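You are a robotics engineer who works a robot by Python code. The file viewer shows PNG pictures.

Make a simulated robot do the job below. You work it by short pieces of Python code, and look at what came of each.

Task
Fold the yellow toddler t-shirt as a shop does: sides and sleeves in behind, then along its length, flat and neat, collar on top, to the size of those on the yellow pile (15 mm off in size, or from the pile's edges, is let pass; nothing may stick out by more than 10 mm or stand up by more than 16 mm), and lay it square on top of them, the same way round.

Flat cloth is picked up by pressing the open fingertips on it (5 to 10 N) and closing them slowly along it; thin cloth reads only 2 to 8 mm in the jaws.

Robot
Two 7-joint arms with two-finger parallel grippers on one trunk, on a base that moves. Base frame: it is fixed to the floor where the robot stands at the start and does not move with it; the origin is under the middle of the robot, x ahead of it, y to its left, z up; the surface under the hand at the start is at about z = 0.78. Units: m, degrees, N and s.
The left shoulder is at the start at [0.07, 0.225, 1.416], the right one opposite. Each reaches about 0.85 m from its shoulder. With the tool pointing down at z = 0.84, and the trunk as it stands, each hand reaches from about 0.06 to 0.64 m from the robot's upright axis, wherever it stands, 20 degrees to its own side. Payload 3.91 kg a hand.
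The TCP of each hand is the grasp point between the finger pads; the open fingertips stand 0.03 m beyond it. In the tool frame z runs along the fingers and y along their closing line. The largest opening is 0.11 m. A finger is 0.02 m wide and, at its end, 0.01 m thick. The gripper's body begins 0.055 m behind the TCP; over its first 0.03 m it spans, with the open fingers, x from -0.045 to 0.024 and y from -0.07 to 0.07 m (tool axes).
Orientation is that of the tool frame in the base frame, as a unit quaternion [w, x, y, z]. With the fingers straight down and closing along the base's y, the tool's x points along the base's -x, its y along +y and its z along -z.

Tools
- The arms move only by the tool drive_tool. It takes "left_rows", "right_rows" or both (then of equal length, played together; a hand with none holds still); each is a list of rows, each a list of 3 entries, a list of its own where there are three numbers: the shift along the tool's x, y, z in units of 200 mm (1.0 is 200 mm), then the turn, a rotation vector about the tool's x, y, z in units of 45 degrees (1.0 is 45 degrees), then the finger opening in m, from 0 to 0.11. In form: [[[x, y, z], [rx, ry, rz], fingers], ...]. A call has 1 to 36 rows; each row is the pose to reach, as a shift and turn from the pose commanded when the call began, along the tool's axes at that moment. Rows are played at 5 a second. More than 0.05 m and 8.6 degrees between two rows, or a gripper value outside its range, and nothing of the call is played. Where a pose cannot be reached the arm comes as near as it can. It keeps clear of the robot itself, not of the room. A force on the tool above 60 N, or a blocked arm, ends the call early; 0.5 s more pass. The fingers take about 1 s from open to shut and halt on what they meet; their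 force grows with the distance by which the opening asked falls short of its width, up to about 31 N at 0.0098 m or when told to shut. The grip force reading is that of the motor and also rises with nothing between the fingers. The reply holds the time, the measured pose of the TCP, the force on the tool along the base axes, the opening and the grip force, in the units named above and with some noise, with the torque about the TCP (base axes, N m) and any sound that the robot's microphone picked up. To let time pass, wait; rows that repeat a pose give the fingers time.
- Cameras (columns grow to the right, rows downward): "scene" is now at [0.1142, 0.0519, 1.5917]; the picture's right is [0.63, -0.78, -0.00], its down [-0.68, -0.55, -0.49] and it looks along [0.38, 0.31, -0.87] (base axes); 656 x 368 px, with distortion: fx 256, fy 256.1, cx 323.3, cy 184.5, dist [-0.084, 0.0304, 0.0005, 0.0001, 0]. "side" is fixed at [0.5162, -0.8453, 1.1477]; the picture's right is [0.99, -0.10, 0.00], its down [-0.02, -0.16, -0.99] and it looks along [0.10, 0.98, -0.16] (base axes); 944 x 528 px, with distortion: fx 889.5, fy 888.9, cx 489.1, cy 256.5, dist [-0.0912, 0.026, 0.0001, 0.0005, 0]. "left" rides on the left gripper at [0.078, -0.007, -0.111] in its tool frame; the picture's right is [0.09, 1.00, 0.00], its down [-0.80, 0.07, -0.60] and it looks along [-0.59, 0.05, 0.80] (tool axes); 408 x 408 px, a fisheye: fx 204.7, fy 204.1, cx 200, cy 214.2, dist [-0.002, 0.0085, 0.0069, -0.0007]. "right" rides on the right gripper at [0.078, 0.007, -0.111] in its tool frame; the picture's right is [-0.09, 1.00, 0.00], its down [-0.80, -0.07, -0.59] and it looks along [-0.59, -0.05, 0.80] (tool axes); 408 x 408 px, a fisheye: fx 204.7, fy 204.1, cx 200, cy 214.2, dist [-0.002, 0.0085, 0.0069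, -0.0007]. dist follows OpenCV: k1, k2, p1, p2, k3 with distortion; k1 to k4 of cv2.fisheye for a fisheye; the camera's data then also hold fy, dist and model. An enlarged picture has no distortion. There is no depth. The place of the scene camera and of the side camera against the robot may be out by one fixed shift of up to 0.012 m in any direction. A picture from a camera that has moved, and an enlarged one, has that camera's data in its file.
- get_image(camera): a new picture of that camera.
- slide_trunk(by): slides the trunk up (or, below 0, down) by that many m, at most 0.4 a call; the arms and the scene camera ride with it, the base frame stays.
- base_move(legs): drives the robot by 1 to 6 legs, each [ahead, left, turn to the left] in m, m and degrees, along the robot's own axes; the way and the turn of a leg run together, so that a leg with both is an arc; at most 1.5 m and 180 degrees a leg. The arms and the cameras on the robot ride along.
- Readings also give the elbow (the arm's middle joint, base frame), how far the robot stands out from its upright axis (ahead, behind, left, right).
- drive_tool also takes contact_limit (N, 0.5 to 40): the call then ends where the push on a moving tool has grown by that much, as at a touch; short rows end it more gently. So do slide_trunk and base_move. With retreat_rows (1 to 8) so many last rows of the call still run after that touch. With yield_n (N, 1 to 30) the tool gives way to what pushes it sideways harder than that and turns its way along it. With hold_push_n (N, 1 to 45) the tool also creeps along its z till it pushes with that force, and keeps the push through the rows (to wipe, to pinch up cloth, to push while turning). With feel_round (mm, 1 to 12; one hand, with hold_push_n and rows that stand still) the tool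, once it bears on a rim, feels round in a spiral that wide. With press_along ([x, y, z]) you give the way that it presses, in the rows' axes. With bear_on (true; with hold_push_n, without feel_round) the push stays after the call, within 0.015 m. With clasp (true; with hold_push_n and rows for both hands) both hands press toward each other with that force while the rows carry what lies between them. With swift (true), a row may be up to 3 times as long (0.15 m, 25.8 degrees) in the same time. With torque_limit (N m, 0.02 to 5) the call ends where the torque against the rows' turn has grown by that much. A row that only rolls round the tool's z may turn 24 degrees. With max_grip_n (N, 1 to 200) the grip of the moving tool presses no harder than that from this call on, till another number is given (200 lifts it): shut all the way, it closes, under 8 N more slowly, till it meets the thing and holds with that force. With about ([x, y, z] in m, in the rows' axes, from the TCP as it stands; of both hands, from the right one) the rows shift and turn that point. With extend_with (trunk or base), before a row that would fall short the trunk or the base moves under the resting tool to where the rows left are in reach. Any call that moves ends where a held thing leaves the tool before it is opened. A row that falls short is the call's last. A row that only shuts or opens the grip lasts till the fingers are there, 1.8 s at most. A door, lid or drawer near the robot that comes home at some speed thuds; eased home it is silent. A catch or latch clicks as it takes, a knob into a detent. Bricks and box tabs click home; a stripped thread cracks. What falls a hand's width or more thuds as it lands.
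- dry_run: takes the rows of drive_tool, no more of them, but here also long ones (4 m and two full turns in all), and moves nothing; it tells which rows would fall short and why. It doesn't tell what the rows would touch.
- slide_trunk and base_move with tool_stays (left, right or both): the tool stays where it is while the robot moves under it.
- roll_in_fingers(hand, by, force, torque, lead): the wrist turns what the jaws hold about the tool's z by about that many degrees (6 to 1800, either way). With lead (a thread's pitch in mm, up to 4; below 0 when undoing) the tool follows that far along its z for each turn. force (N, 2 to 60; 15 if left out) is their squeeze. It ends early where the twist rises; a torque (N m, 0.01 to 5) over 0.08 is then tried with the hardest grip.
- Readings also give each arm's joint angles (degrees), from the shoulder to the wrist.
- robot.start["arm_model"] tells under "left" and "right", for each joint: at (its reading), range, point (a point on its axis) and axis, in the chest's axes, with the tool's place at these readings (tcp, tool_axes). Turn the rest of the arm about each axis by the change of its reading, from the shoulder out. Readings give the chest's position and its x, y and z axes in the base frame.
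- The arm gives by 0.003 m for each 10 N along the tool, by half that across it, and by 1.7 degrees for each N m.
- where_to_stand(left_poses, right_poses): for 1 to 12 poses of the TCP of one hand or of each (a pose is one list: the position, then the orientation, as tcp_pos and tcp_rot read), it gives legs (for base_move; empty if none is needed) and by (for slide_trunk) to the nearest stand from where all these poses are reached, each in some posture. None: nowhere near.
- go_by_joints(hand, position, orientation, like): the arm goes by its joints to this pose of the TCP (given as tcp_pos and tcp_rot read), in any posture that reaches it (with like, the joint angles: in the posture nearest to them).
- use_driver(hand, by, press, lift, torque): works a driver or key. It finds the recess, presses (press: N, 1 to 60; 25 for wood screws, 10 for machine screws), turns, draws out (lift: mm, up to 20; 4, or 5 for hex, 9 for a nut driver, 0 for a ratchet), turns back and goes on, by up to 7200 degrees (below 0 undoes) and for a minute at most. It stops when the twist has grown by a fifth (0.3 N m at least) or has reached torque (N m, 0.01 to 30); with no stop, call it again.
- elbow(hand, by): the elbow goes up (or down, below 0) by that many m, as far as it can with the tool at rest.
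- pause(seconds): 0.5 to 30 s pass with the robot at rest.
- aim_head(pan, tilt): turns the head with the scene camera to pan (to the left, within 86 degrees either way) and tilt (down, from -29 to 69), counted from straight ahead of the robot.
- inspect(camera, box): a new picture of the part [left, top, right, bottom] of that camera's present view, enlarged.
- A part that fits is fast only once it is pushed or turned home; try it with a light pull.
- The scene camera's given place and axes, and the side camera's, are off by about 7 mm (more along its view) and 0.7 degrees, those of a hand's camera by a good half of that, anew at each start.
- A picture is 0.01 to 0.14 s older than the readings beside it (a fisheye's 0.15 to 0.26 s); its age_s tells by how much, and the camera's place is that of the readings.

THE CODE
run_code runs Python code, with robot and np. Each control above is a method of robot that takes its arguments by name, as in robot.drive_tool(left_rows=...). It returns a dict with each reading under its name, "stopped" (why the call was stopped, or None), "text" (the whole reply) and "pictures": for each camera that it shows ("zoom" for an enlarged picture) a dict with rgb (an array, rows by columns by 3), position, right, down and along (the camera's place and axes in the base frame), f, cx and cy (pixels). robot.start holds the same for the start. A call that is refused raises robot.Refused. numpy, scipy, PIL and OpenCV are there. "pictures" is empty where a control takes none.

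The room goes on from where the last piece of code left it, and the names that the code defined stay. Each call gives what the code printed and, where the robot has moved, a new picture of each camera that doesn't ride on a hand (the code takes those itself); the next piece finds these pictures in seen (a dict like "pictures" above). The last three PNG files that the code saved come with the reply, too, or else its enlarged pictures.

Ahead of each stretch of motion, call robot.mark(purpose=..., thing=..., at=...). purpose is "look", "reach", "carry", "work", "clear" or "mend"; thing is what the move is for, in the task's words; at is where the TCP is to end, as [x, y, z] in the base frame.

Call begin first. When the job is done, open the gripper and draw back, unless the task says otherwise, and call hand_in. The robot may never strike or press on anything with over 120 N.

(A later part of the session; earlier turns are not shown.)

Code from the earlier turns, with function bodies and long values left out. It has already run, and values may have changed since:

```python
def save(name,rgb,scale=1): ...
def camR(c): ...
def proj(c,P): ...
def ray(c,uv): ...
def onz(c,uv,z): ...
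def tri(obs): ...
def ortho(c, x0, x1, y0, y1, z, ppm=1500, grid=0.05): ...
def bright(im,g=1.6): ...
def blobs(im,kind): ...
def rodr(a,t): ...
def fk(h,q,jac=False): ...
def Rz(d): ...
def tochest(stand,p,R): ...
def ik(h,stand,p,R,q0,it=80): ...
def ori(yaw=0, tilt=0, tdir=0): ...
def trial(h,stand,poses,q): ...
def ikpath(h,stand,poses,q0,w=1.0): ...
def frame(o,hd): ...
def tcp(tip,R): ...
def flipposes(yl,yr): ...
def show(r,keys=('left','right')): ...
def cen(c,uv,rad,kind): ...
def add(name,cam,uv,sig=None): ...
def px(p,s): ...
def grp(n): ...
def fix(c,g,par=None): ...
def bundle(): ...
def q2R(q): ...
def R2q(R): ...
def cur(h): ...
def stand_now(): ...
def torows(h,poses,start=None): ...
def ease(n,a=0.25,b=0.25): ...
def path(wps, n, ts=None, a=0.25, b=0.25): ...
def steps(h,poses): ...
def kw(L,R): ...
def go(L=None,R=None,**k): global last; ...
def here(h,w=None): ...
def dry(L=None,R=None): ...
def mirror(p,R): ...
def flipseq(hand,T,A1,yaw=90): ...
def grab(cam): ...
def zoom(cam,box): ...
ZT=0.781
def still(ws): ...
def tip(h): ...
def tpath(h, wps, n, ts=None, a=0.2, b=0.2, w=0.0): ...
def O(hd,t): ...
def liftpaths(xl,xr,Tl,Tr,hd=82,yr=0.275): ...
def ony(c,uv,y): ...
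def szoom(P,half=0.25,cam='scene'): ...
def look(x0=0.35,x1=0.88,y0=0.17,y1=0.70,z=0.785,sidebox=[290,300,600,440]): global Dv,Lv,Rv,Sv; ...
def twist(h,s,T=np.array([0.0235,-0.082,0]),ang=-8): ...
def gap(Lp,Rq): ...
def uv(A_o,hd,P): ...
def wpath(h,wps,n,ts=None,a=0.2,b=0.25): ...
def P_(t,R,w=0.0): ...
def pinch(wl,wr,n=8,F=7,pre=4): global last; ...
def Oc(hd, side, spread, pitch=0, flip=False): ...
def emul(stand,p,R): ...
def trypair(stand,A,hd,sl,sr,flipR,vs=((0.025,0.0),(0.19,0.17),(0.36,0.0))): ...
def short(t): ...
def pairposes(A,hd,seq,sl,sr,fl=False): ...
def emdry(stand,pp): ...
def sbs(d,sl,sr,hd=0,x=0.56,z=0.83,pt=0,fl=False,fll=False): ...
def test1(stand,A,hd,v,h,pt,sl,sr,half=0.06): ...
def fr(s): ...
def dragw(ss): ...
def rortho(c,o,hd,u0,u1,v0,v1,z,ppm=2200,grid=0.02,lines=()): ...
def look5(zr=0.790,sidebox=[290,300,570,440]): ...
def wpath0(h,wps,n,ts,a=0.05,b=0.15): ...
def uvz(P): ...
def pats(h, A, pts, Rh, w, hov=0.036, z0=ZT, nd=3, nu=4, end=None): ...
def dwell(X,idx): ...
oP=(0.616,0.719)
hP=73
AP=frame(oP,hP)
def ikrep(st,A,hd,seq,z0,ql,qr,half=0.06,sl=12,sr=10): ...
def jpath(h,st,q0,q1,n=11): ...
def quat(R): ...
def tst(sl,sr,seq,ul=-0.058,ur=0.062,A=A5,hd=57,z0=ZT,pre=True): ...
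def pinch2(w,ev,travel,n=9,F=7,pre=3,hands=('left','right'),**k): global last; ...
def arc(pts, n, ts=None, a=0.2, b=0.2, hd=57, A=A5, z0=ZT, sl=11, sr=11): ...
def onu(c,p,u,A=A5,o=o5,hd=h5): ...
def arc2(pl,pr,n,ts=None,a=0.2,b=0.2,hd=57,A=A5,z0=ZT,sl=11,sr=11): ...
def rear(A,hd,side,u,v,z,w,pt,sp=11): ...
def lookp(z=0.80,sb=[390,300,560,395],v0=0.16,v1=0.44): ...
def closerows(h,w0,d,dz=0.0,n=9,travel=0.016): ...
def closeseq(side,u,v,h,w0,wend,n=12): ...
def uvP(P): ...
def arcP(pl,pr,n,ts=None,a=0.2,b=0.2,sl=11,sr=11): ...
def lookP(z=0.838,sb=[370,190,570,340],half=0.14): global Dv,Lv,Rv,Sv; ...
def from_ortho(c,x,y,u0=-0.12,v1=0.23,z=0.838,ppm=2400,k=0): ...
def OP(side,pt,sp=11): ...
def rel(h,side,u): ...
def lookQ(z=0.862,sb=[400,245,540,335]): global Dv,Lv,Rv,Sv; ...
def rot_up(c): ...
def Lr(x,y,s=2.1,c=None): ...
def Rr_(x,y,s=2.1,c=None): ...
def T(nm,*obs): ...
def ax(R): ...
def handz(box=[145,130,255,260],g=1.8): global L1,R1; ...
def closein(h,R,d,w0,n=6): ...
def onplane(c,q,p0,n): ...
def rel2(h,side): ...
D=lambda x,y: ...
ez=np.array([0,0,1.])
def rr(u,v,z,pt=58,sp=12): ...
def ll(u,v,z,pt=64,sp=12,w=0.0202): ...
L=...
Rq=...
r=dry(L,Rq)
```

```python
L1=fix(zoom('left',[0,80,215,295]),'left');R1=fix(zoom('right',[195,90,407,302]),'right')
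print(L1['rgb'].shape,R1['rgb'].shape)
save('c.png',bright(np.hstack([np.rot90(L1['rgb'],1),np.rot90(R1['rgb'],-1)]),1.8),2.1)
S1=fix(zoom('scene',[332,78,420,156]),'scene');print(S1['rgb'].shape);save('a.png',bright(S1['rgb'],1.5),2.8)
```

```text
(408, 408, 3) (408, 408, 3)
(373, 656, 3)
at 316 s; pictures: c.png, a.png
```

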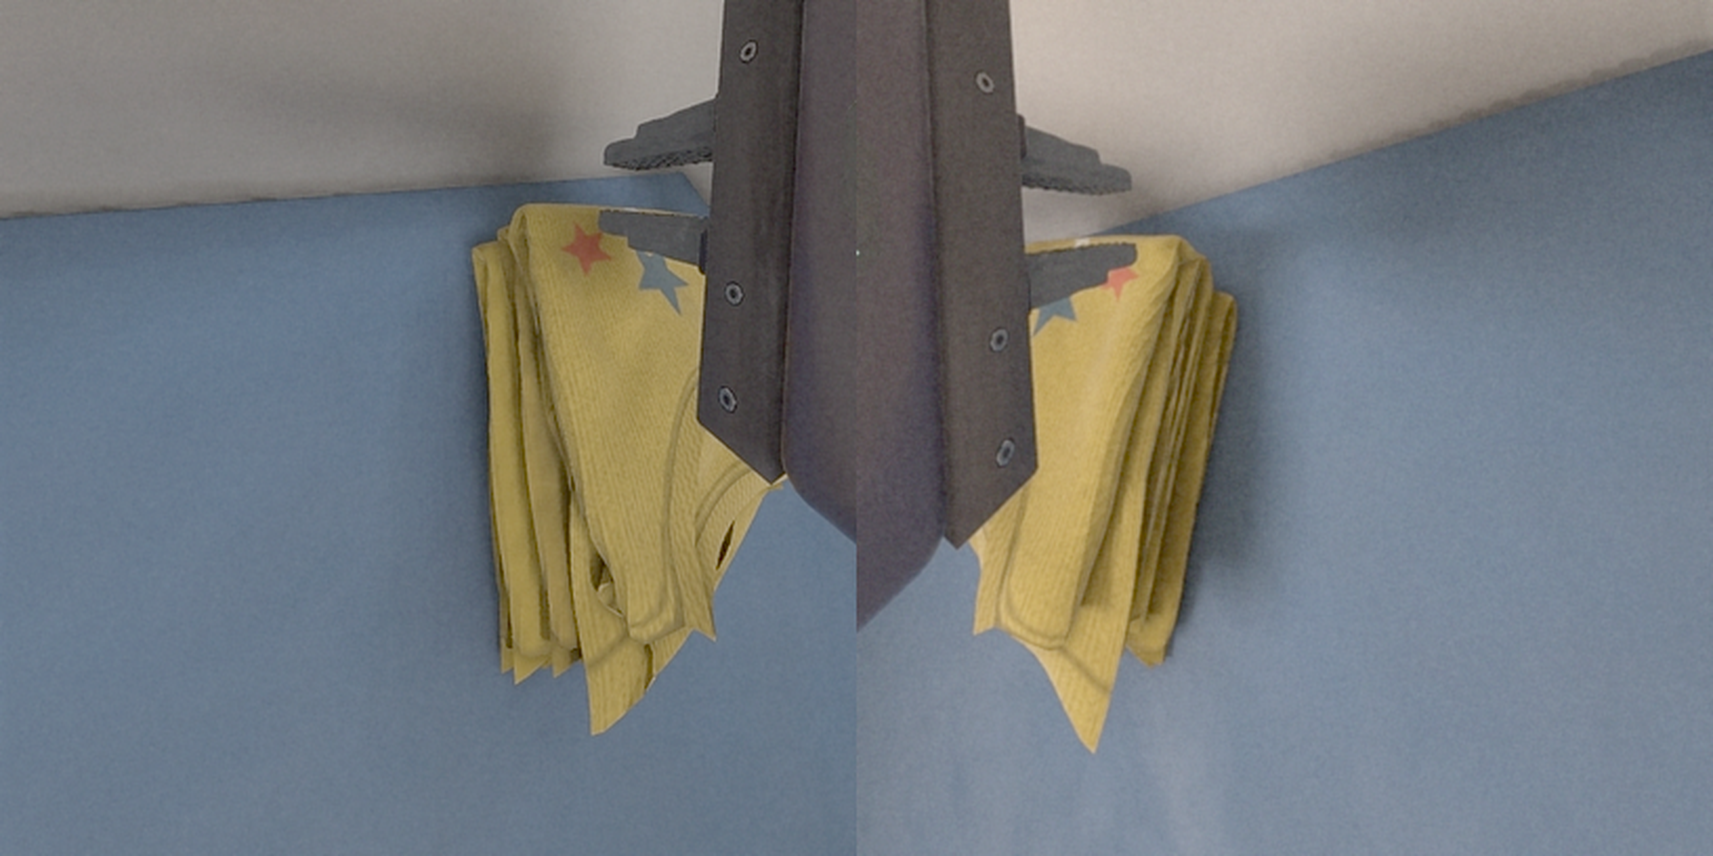

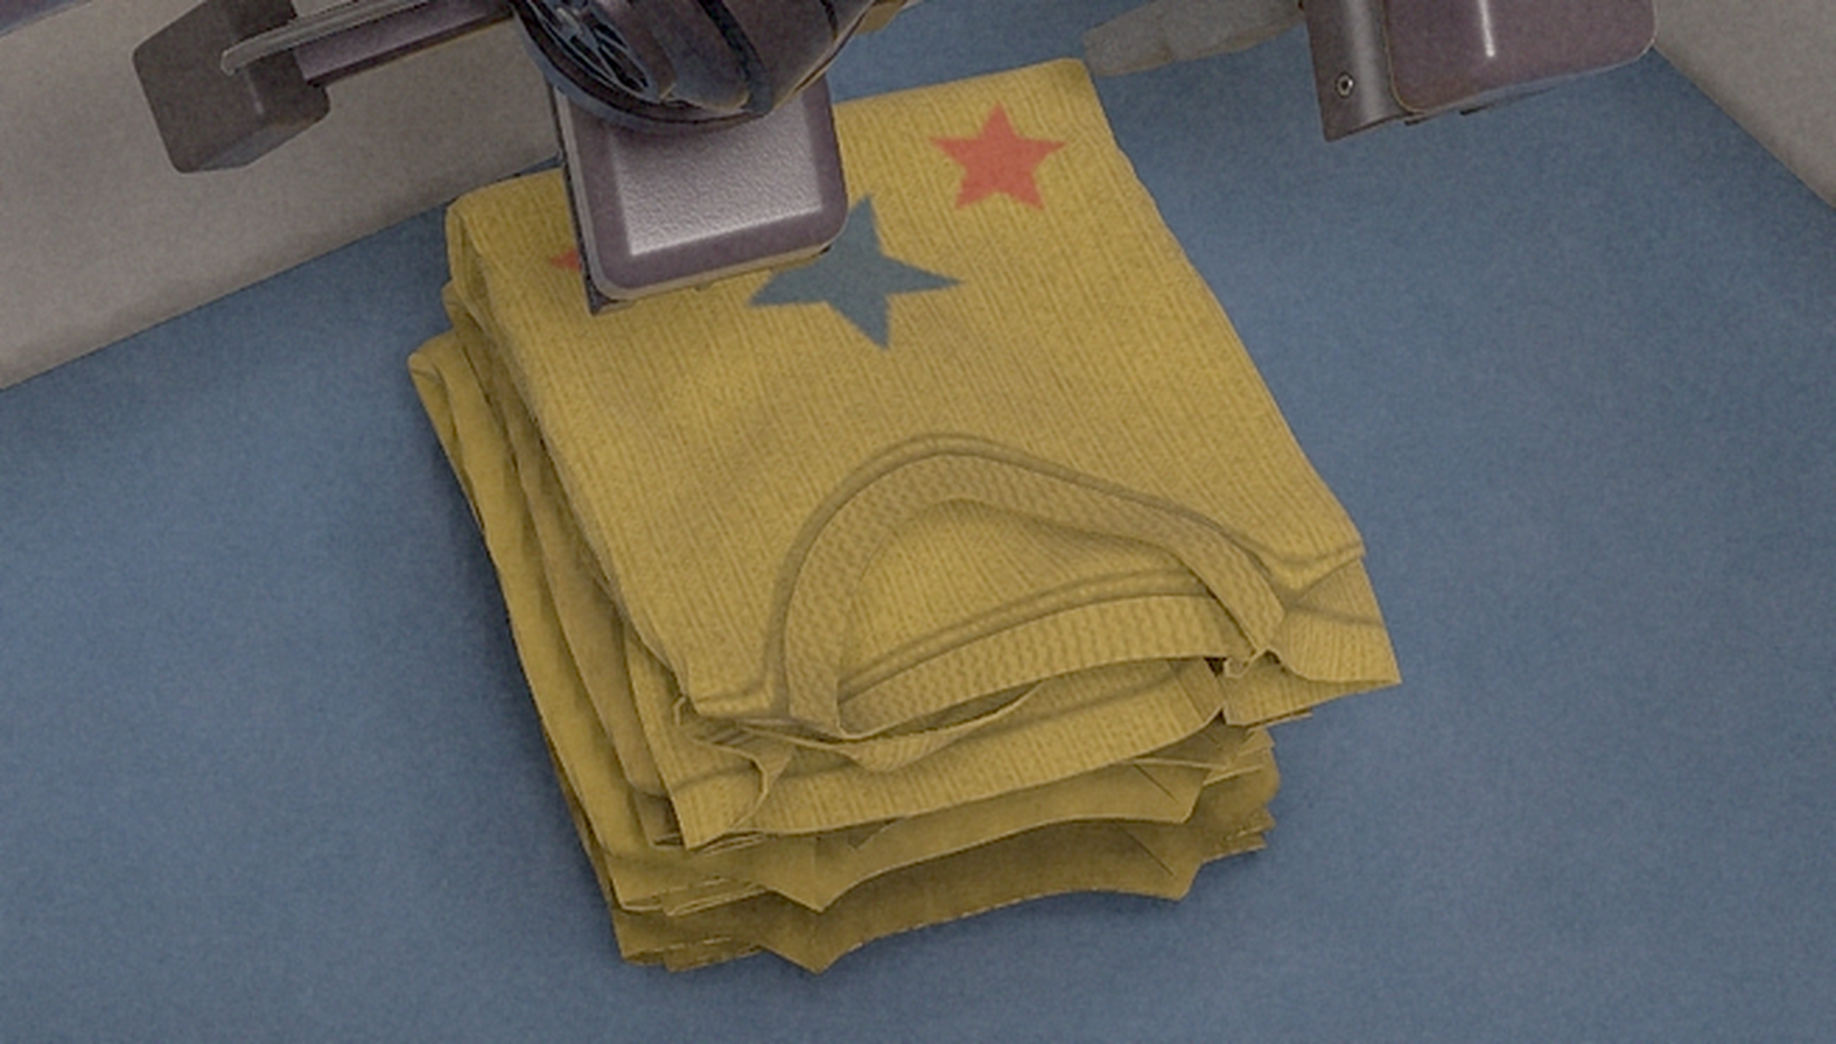

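```python
S=lambda x,y:(S1,px((x,y),2.8))
def TT(n,s,d,h=None):
    o=[]
    if s and d:o.append(('SD',uvP(tri([s,d])[0])))
    if h and d:o.append(('HD',uvP(tri([h,d])[0]),np.round(tri([h,d])[1][0],4)))
    if h and s:o.append(('HS',uvP(tri([h,s])[0]),np.round(tri([h,s])[1][0],4)))
    print(n,*[' '.join(map(str,x)) for x in o],sep=' | ')
TT('near neck tip',S(841,735),D(313,302),Lr(716,639))
TT('far neck tip',S(1260,652),D(750,345),Rr_(975,633))
TT('near shoulder',S(697,715),D(216,304),Lr(633,638))
TT('far shoulder',S(1364,553),D(950,335),Rr_(1062,648))
TT('near hem',S(688,849),D(166,428),Lr(592,735))
TT('far hem',S(1401,683),D(962,460),Rr_(1095,752))
TT('blue tip',S(887,349),D(650,228),Lr(680,315))
TT('blue near tip',S(746,304),D(555,200),Lr(638,288))
TT('blue far tip',S(964,282),D(790,239))
TT('red far',S(997,160),D(910,207),Rr_(1118,278))
TT('red near',None,D(490,193),Lr(586,249))
TT('front neck',S(955,499),D(545,260))
TT('far fold',S(1083,60),D(1070,192),Rr_(1180,237))
TT('near fold',S(455,203),D(400,168),Lr(522,206))
TT('pile bottom near neck tip',S(820,973),D(322,660))
TT('pile bottom far neck tip',S(1180,899),D(750,708))
TT('pile 2nd near neck tip',S(822,911),D(313,571))
TT('inner hem near',S(900,768),D(400,405))
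```

```text
near neck tip | SD [-0.0532  0.0055  0.8689] | HD [-0.0528  0.0087  0.8693] 0.0002 | HS [-0.0519  0.0071  0.8664] 0.0014
far neck tip | SD [0.0411 0.0015 0.8656] | HD [0.0406 0.0025 0.8646] 0.0004 | HS [0.0421 0.0028 0.8651] 0.0005
near shoulder | SD [-0.0787  0.0223  0.8647] | HD [-0.0782  0.0258  0.865 ] 0.0004 | HS [-0.0772  0.0243  0.8614] 0.0013
far shoulder | SD [0.0774 0.0223 0.8644] | HD [0.0781 0.0245 0.8641] 0.0007 | HS [0.078  0.0236 0.8623] 0.0003
near hem | SD [-0.0843  0.0048  0.8417] | HD [-0.0842  0.0085  0.8416] 0.0003 | HS [-0.0831  0.0068  0.8381] 0.0007
far hem | SD [0.0839 0.0014 0.8427] | HD [0.0847 0.0048 0.842 ] 0.0011 | HS [0.0849 0.0034 0.8395] 0.0005
blue tip | SD [-0.0037  0.1032  0.8704] | HD [-0.004   0.1067  0.8703] 0.0 | HS [-0.0017  0.1066  0.8672] 0.001
blue near tip | SD [-0.0299  0.1237  0.8722] | HD [-0.0299  0.1264  0.8723] 0.0001 | HS [-0.0286  0.1265  0.8696] 0.0011
blue far tip | SD [0.0236 0.1213 0.866 ]
red far | SD [0.0444 0.1527 0.8689] | HD [0.0451 0.1562 0.8677] 0.0014 | HS [0.0459 0.156  0.866 ] 0.0006
red near | HD [-0.0516  0.1541  0.8686] 0.0003
front neck | SD [-0.012   0.0519  0.874 ]
far fold | SD [0.0764 0.1768 0.8697] | HD [0.0768 0.1849 0.8675] 0.0019 | HS [0.0793 0.1828 0.8663] 0.0019
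near fold | SD [-0.0801  0.1776  0.8684] | HD [-0.0801  0.1812  0.8685] 0.0011 | HS [-0.0773  0.1862  0.8592] 0.0012
pile bottom near neck tip | SD [-0.0491 -0.0058  0.7963]
pile bottom far neck tip | SD [ 0.0414 -0.0075  0.791 ]
pile 2nd near neck tip | SD [-0.0511 -0.0019  0.8146]
inner hem near | SD [-0.035   0.0077  0.848 ]
at 316 s; pictures: none, as the robot has not moved
```

```python
D1=fix(zoom('side',[465,262,525,306]),'side');save('b.png',bright(D1['rgb'],1.8),1.6)
R2=fix(zoom('right',[205,105,407,240]),'right');print(R2['rgb'].shape)
a=np.hstack([rortho(R2,oP,hP,0.04,0.11,-0.02,0.21,z,3600,0.01) for z in(0.845,0.862)]+[rortho(S1,oP,hP,0.04,0.11,-0.02,0.21,z,3600,0.01) for z in(0.845,0.864)]+[rortho(L1,oP,hP,-0.11,-0.04,-0.02,0.21,z,3600,0.01) for z in(0.845,0.863)])
save('a.png',bright(a,1.4))
```

```text
(408, 408, 3)
at 316 s; pictures: b.png, a.png
```

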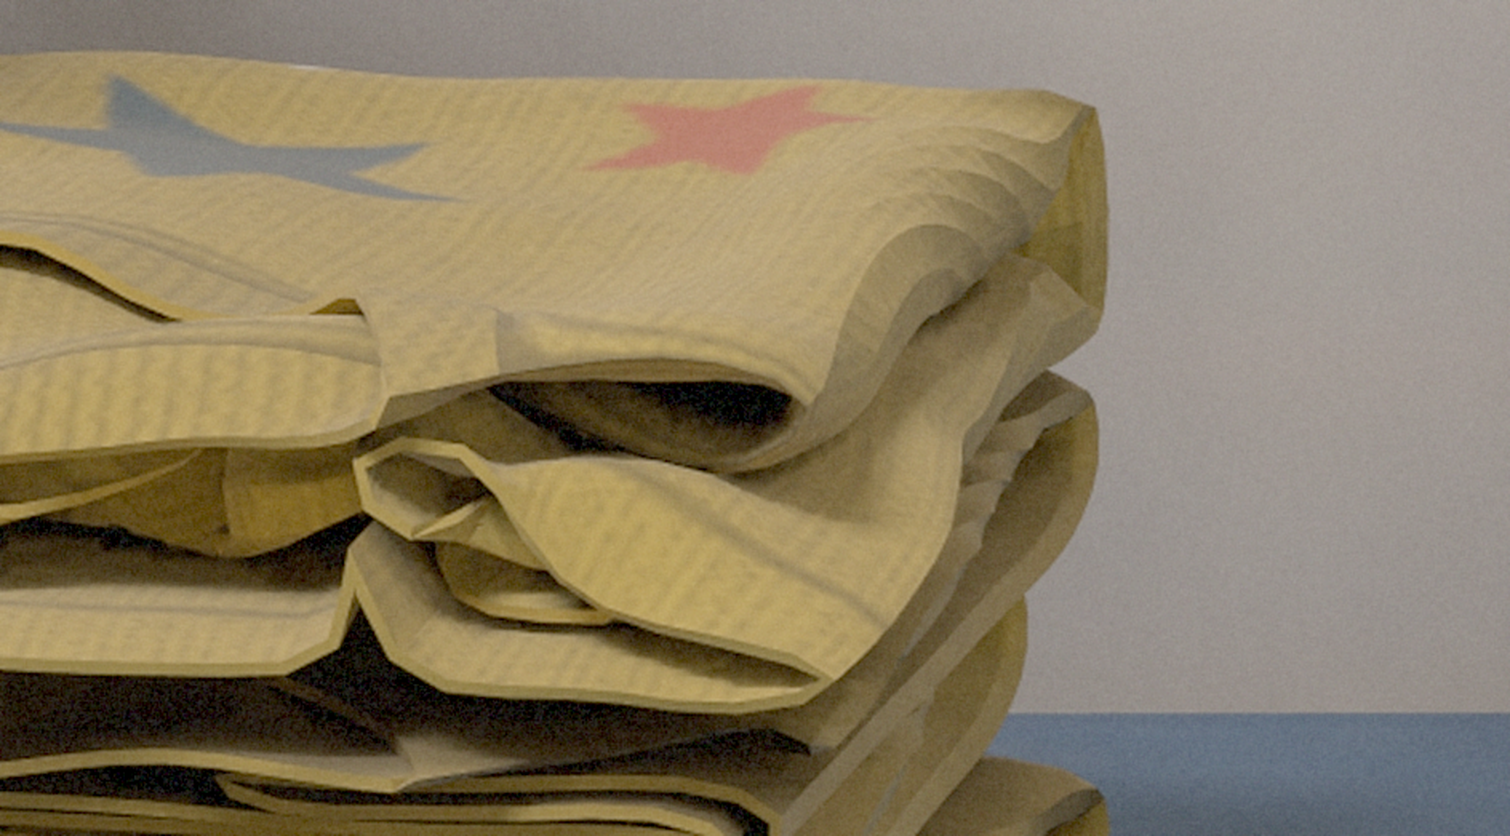

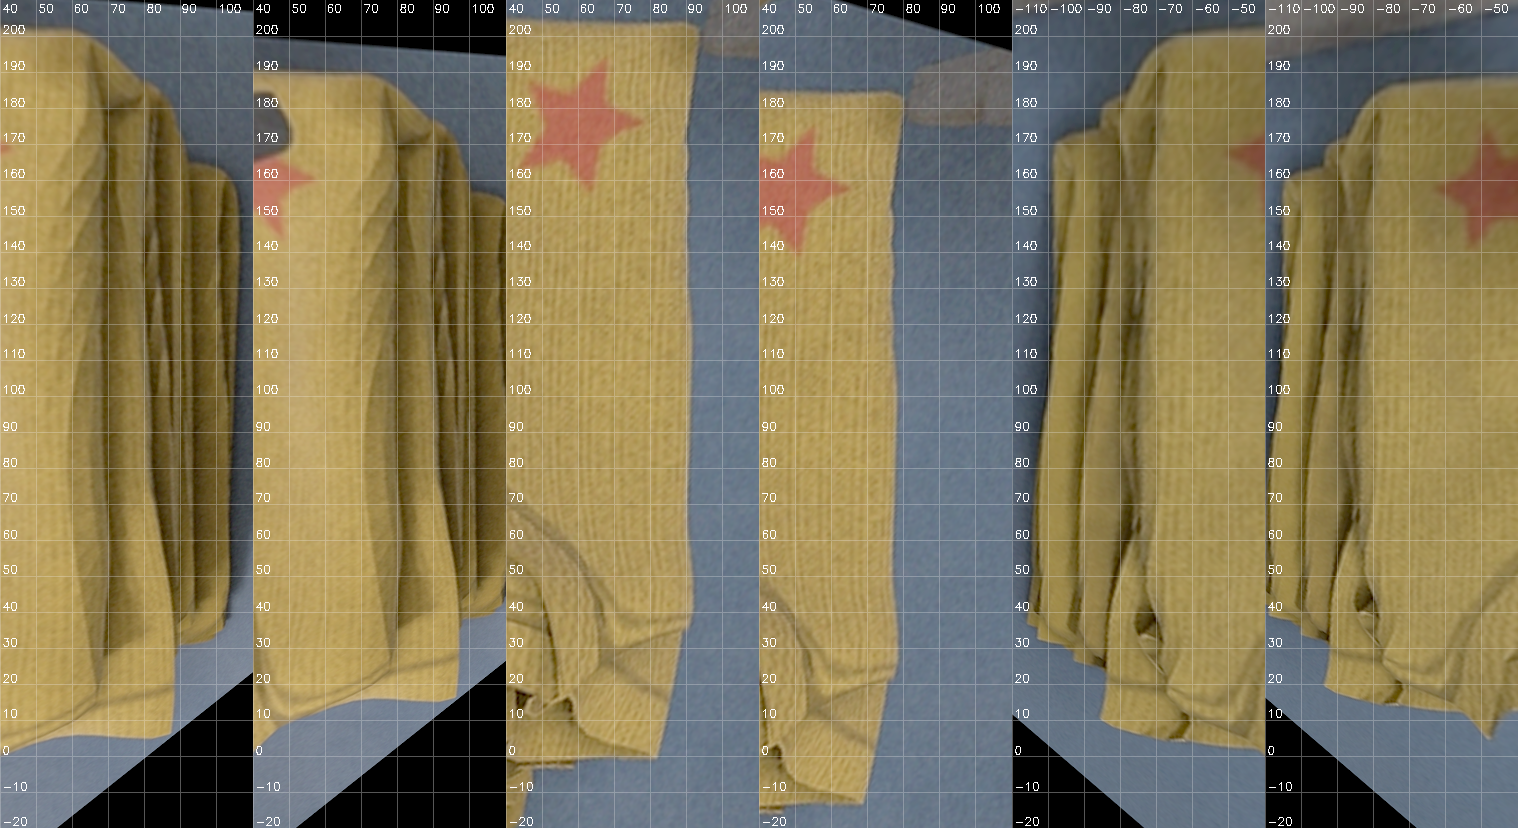

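```python
eu=AP(1,0,0)-AP(0,0,0);ev=AP(0,1,0)-AP(0,0,0)
def tk(u,v,z,yaw=45,pt=58,w=0.0235):
    R=Rz(yaw)@OP(1,pt,0);y=R[:,1]*np.sign(R[:,1]@ez);x=R[:,0]*np.sign(R[:,0]@eu)
    return (AP(u,v,z)+y*(w/2+0.01)+x*0.01,R,w)
L=wpath('left',[ll(-0.028,0.132,0.888,38),ll(-0.026,0.128,0.863,38),ll(-0.026,0.128,0.861,38),ll(-0.026,0.128,0.861,38),ll(-0.025,0.124,0.882,38),ll(-0.021,0.10,0.893,38),ll(-0.018,0.073,0.884,38),ll(-0.018,0.070,0.863,38),ll(-0.018,0.070,0.861,38),ll(-0.018,0.070,0.861,38),ll(-0.022,0.069,0.886,38),ll(-0.08,0.075,0.925,34,14,0.035),ll(-0.17,0.09,0.95,28,16,0.06)],34,[0,1.0,2.0,2.25,2.7,3.4,4.0,4.6,5.5,5.75,6.2,7.0,8.4,10.2],a=0.08,b=0.12)
Rq=wpath('right',[tk(0.115,0.10,0.895,14,44),tk(0.128,0.035,0.872,36,54),tk(0.108,0.028,0.845)],34,[0,1,2,3],a=0.2,b=0.25)
r=dry(L,Rq)
for nm,X in(('L',L),('R',Rq)):
    for i in range(0,34,3):
        p,R,w_=X[i];print(nm,i,uvP(p+0.03*R[:,2]),np.round(p-0.25*R[:,2],3))
```

```text
steps (np.float64(0.0203), np.float64(1.1)) (np.float64(0.0097), np.float64(2.5)) | every row is in reach
L 0 [-0.0488  0.164   0.9051] [0.512 0.747 1.121]
L 3 [-0.0281  0.1401  0.8945] [0.525 0.717 1.11 ]
L 6 [-0.026   0.136   0.8698] [0.526 0.712 1.086]
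L 9 [-0.0259  0.1355  0.8711] [0.526 0.712 1.087]
L 12 [-0.0218  0.113   0.8986] [0.523 0.689 1.114]
L 15 [-0.018   0.0795  0.8842] [0.517 0.656 1.1  ]
L 18 [-0.018   0.078   0.8672] [0.517 0.655 1.083]
L 21 [-0.0204  0.0773  0.8847] [0.514 0.655 1.101]
L 24 [-0.0478  0.0817  0.9173] [0.487 0.677 1.138]
L 27 [-0.0954  0.0935  0.9418] [0.443 0.716 1.17 ]
L 30 [-0.1431  0.1077  0.9585] [0.4   0.758 1.193]
L 33 [-0.17    0.1165  0.9641] [0.377 0.782 1.202]
R 0 [0.0701 0.1694 0.9069] [0.739 0.682 1.122]
R 3 [0.0822 0.1616 0.9083] [0.745 0.668 1.122]
R 6 [0.1007 0.147  0.9096] [0.753 0.644 1.119]
R 9 [0.1153 0.1299 0.9101] [0.757 0.619 1.115]
R 12 [0.123  0.1099 0.9097] [0.764 0.59  1.107]
R 15 [0.1281 0.0836 0.9045] [0.788 0.554 1.091]
R 18 [0.1303 0.06   0.8962] [0.81  0.526 1.071]
R 21 [0.1277 0.0508 0.8882] [0.829 0.516 1.052]
R 24 [0.122  0.0484 0.8805] [0.835 0.516 1.039]
R 27 [0.1151 0.0459 0.8724] [0.839 0.517 1.026]
R 30 [0.1092 0.0439 0.8659] [0.842 0.519 1.016]
R 33 [0.1069 0.0432 0.8634] [0.842 0.519 1.012]
at 316 s; pictures: scene, side
```

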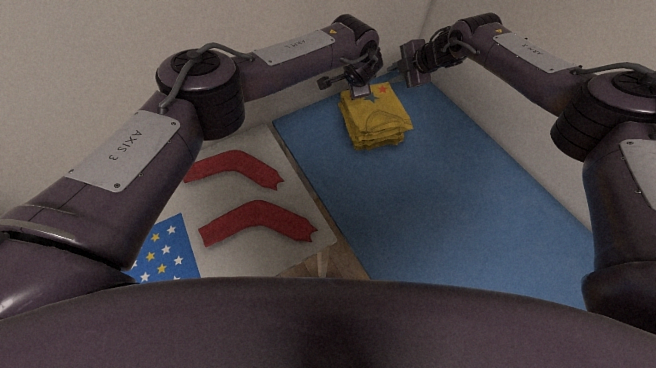

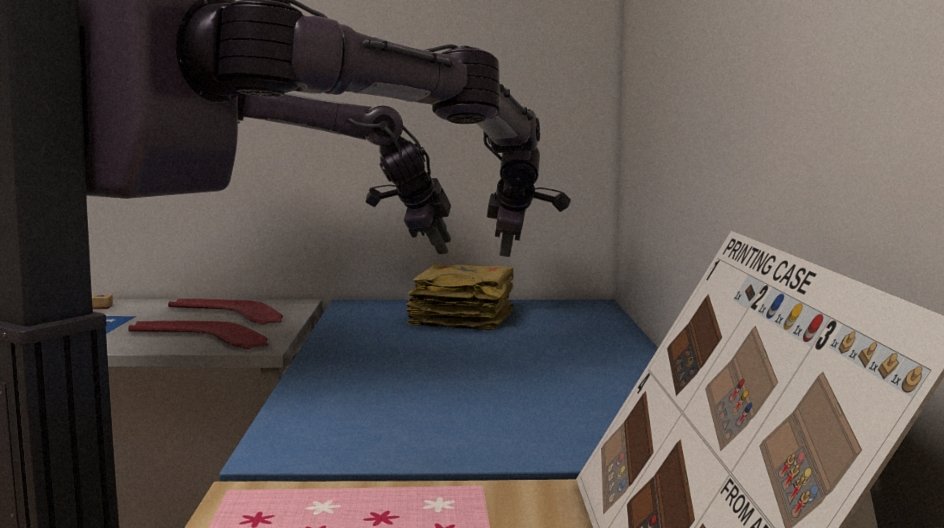

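```python
Sc=fix(grab('scene'),'scene')
E=[onplane(Sc,q,ez*ZT,ez) for q in[(440,89),(500,143),(589,228)]];print(np.round(E,3))
xw=np.interp(0.52,[e[1] for e in E[::-1]],[e[0] for e in E[::-1]]);print('wall x at y .52',xw)
if xw>0.925:
    robot.mark(purpose='work',thing='yellow t-shirt: pat the chest flat and come to its far edge',at=list(map(float,Rq[-1][0])))
    go(L,Rq)
    print(uvP(tip('left')),uvP(tip('right')))
    lookQ(0.866);handz([100,95,290,260],1.9)
```

```text
[[0.963 0.805 0.781]
 [0.951 0.525 0.781]
 [0.927 0.197 0.781]]
wall x at y .52 0.9508790379210469
t 323.4 stopped: None
left pos [0.475  0.8699 0.9898] rot [0.168 0.174 0.945 0.219] F [1.3, 0.4, -1.9] w 0.0595 g 0.0 q [84.5, 24.1, -84.7, 83.0, -68.2, -28.1, 67.3]
right pos [0.7428 0.7056 0.8803] rot [-0.47   0.85   0.209 -0.115] F [0.8, -0.6, 0.2] w 0.0235 g 0.0 q [73.9, 47.2, -106.0, 55.5, -12.3, 46.4, -29.1]
base [0.1335, 0.334, 53.3] chest [0.14, 0.3397, 1.2366]
[-0.1708  0.1167  0.9644] [0.1074 0.0424 0.8643]
at 323 s; pictures: scene, side, b.png, a.png, c.png
```

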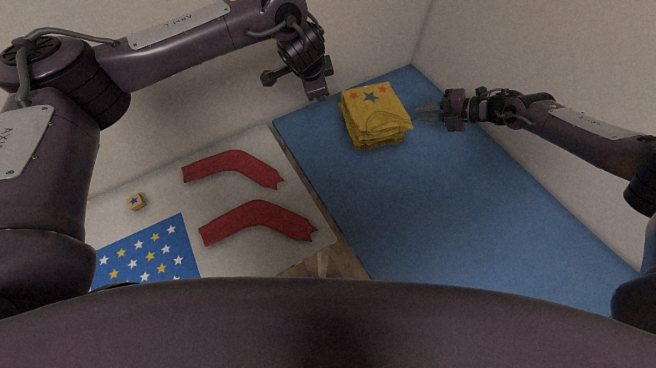

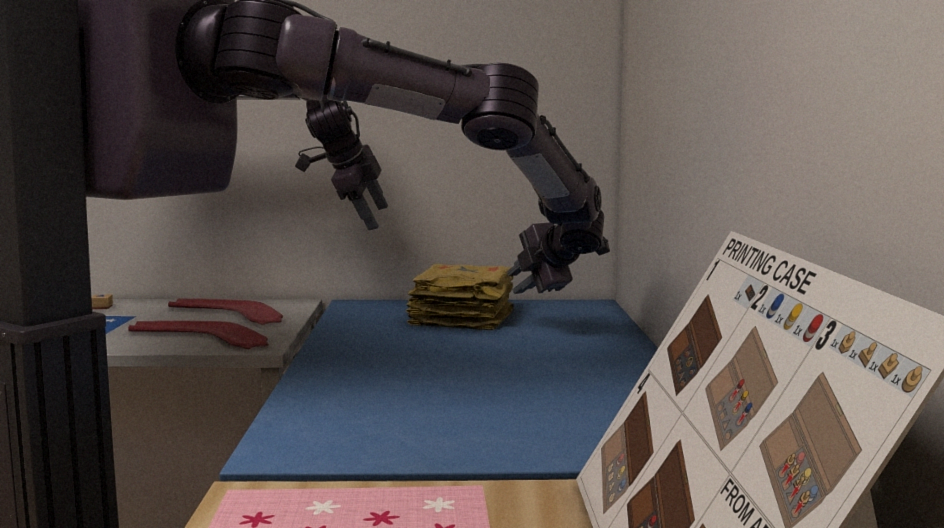

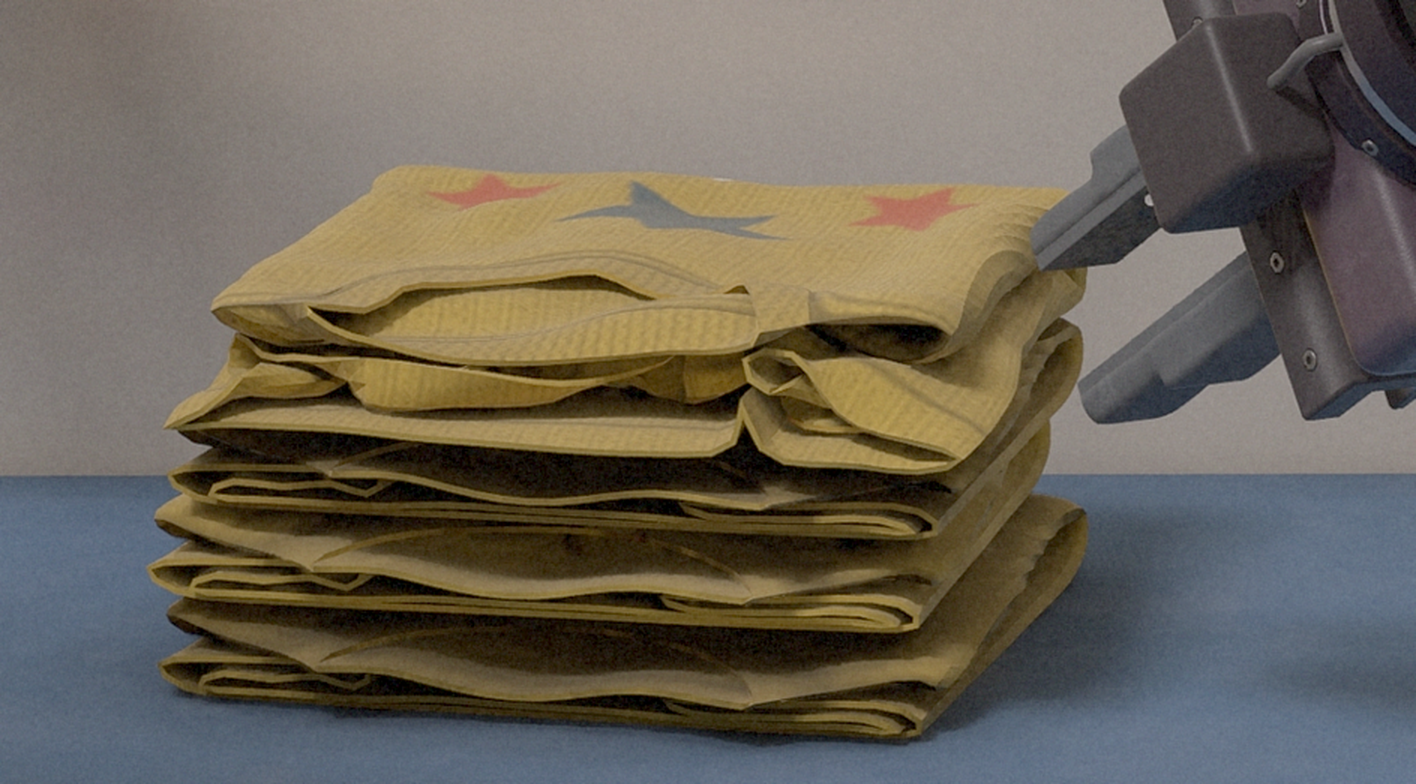

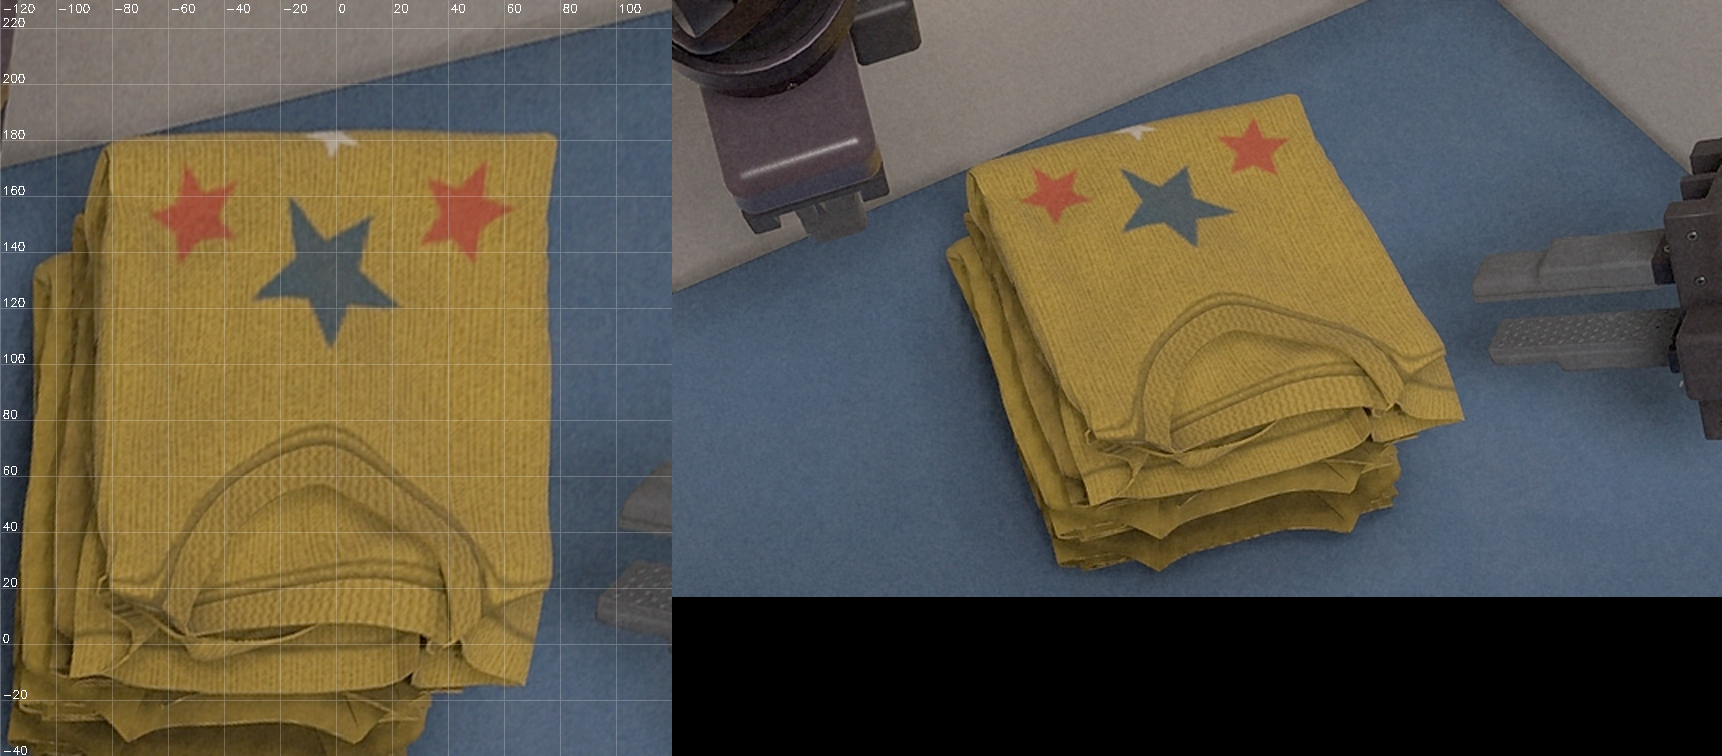

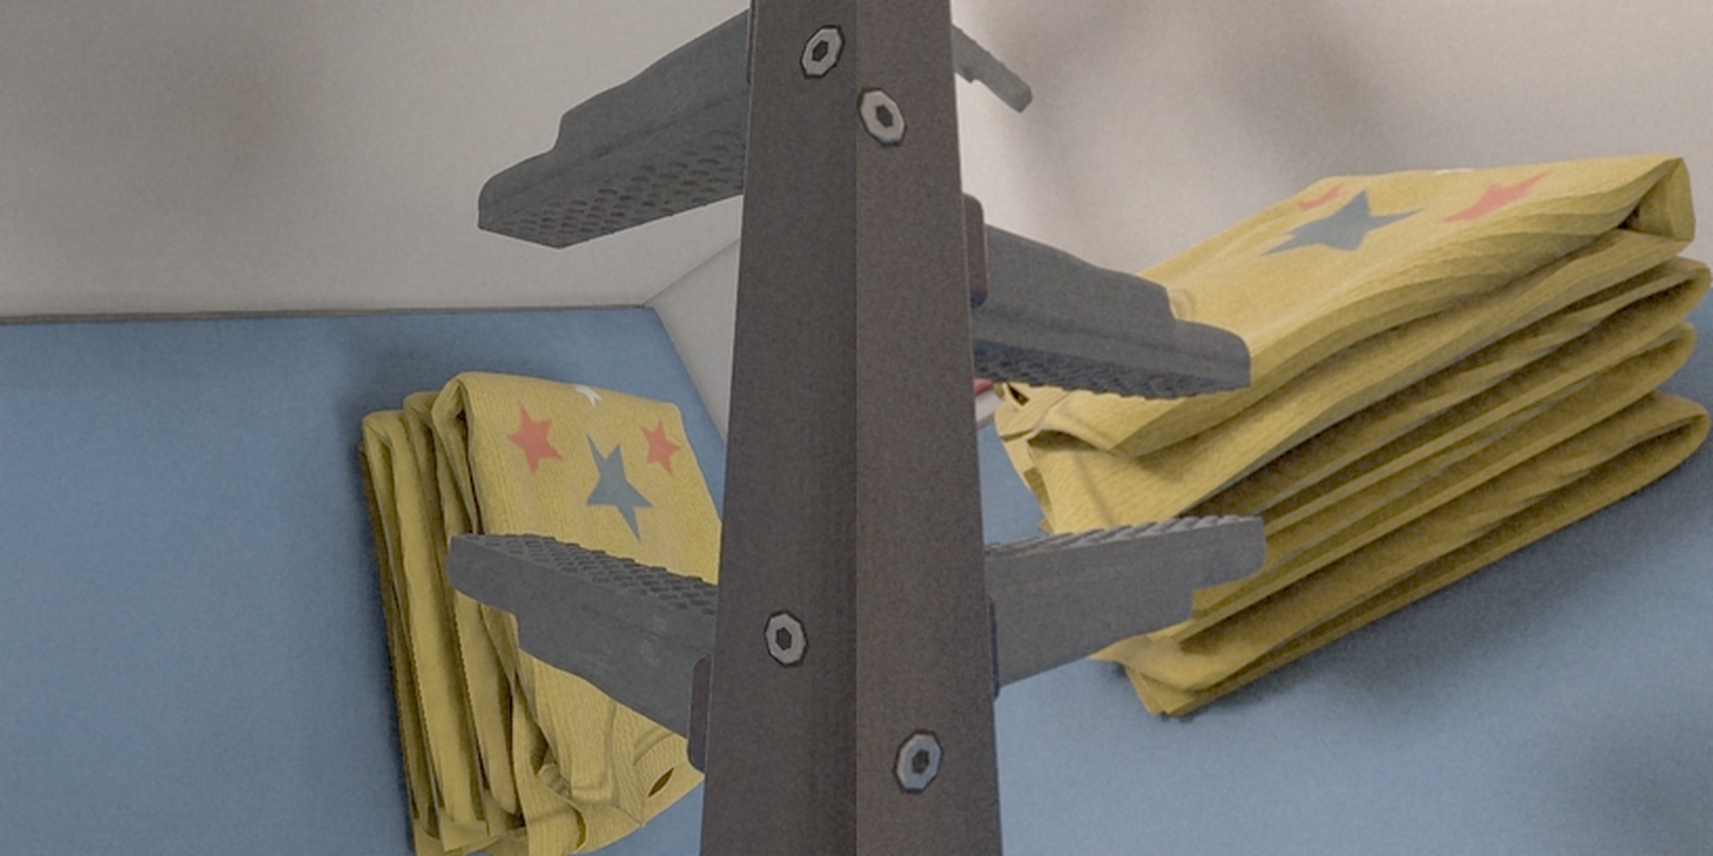

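```python
Rq=wpath('right',[tk(0.099,0.030,0.8390),tk(0.094,0.031,0.8395),tk(0.087,0.032,0.8445),tk(0.072,0.033,0.845)],14,[0,1,1.55,2.5,4.2],a=0.15,b=0.15)
r=dry(None,Rq)
if 'every row' in r['text']:
    robot.mark(purpose='work',thing='yellow t-shirt: tuck the lower far edge in',at=list(map(float,Rq[-1][0])))
    go(None,Rq)
    print(uvP(tip('right')))
    lookQ(0.846)
    D1=fix(zoom('side',[455,262,525,312]),'side');save('b.png',bright(D1['rgb'],1.8),1.6)
    handz([120,110,290,260],1.9)
```

```text
steps None (np.float64(0.0042), np.float64(0.1)) | every row is in reach
t 326.4 stopped: None
left pos [0.4753 0.8701 0.9898] rot [0.168 0.174 0.945 0.219] F [1.2, 0.4, -1.8] w 0.0595 g 0.1 q [84.5, 24.0, -84.7, 82.9, -68.2, -28.1, 67.2]
right pos [0.7103 0.7225 0.8794] rot [-0.47   0.849  0.213 -0.117] F [4.4, -0.6, 0.5] w 0.0235 g 0.1 q [73.7, 47.1, -105.0, 60.9, -12.6, 41.3, -28.6]
base [0.1335, 0.334, 53.3] chest [0.1399, 0.3398, 1.2366]
[0.0712 0.0489 0.8635]
at 326 s; pictures: scene, side, a.png, b.png, c.png
```

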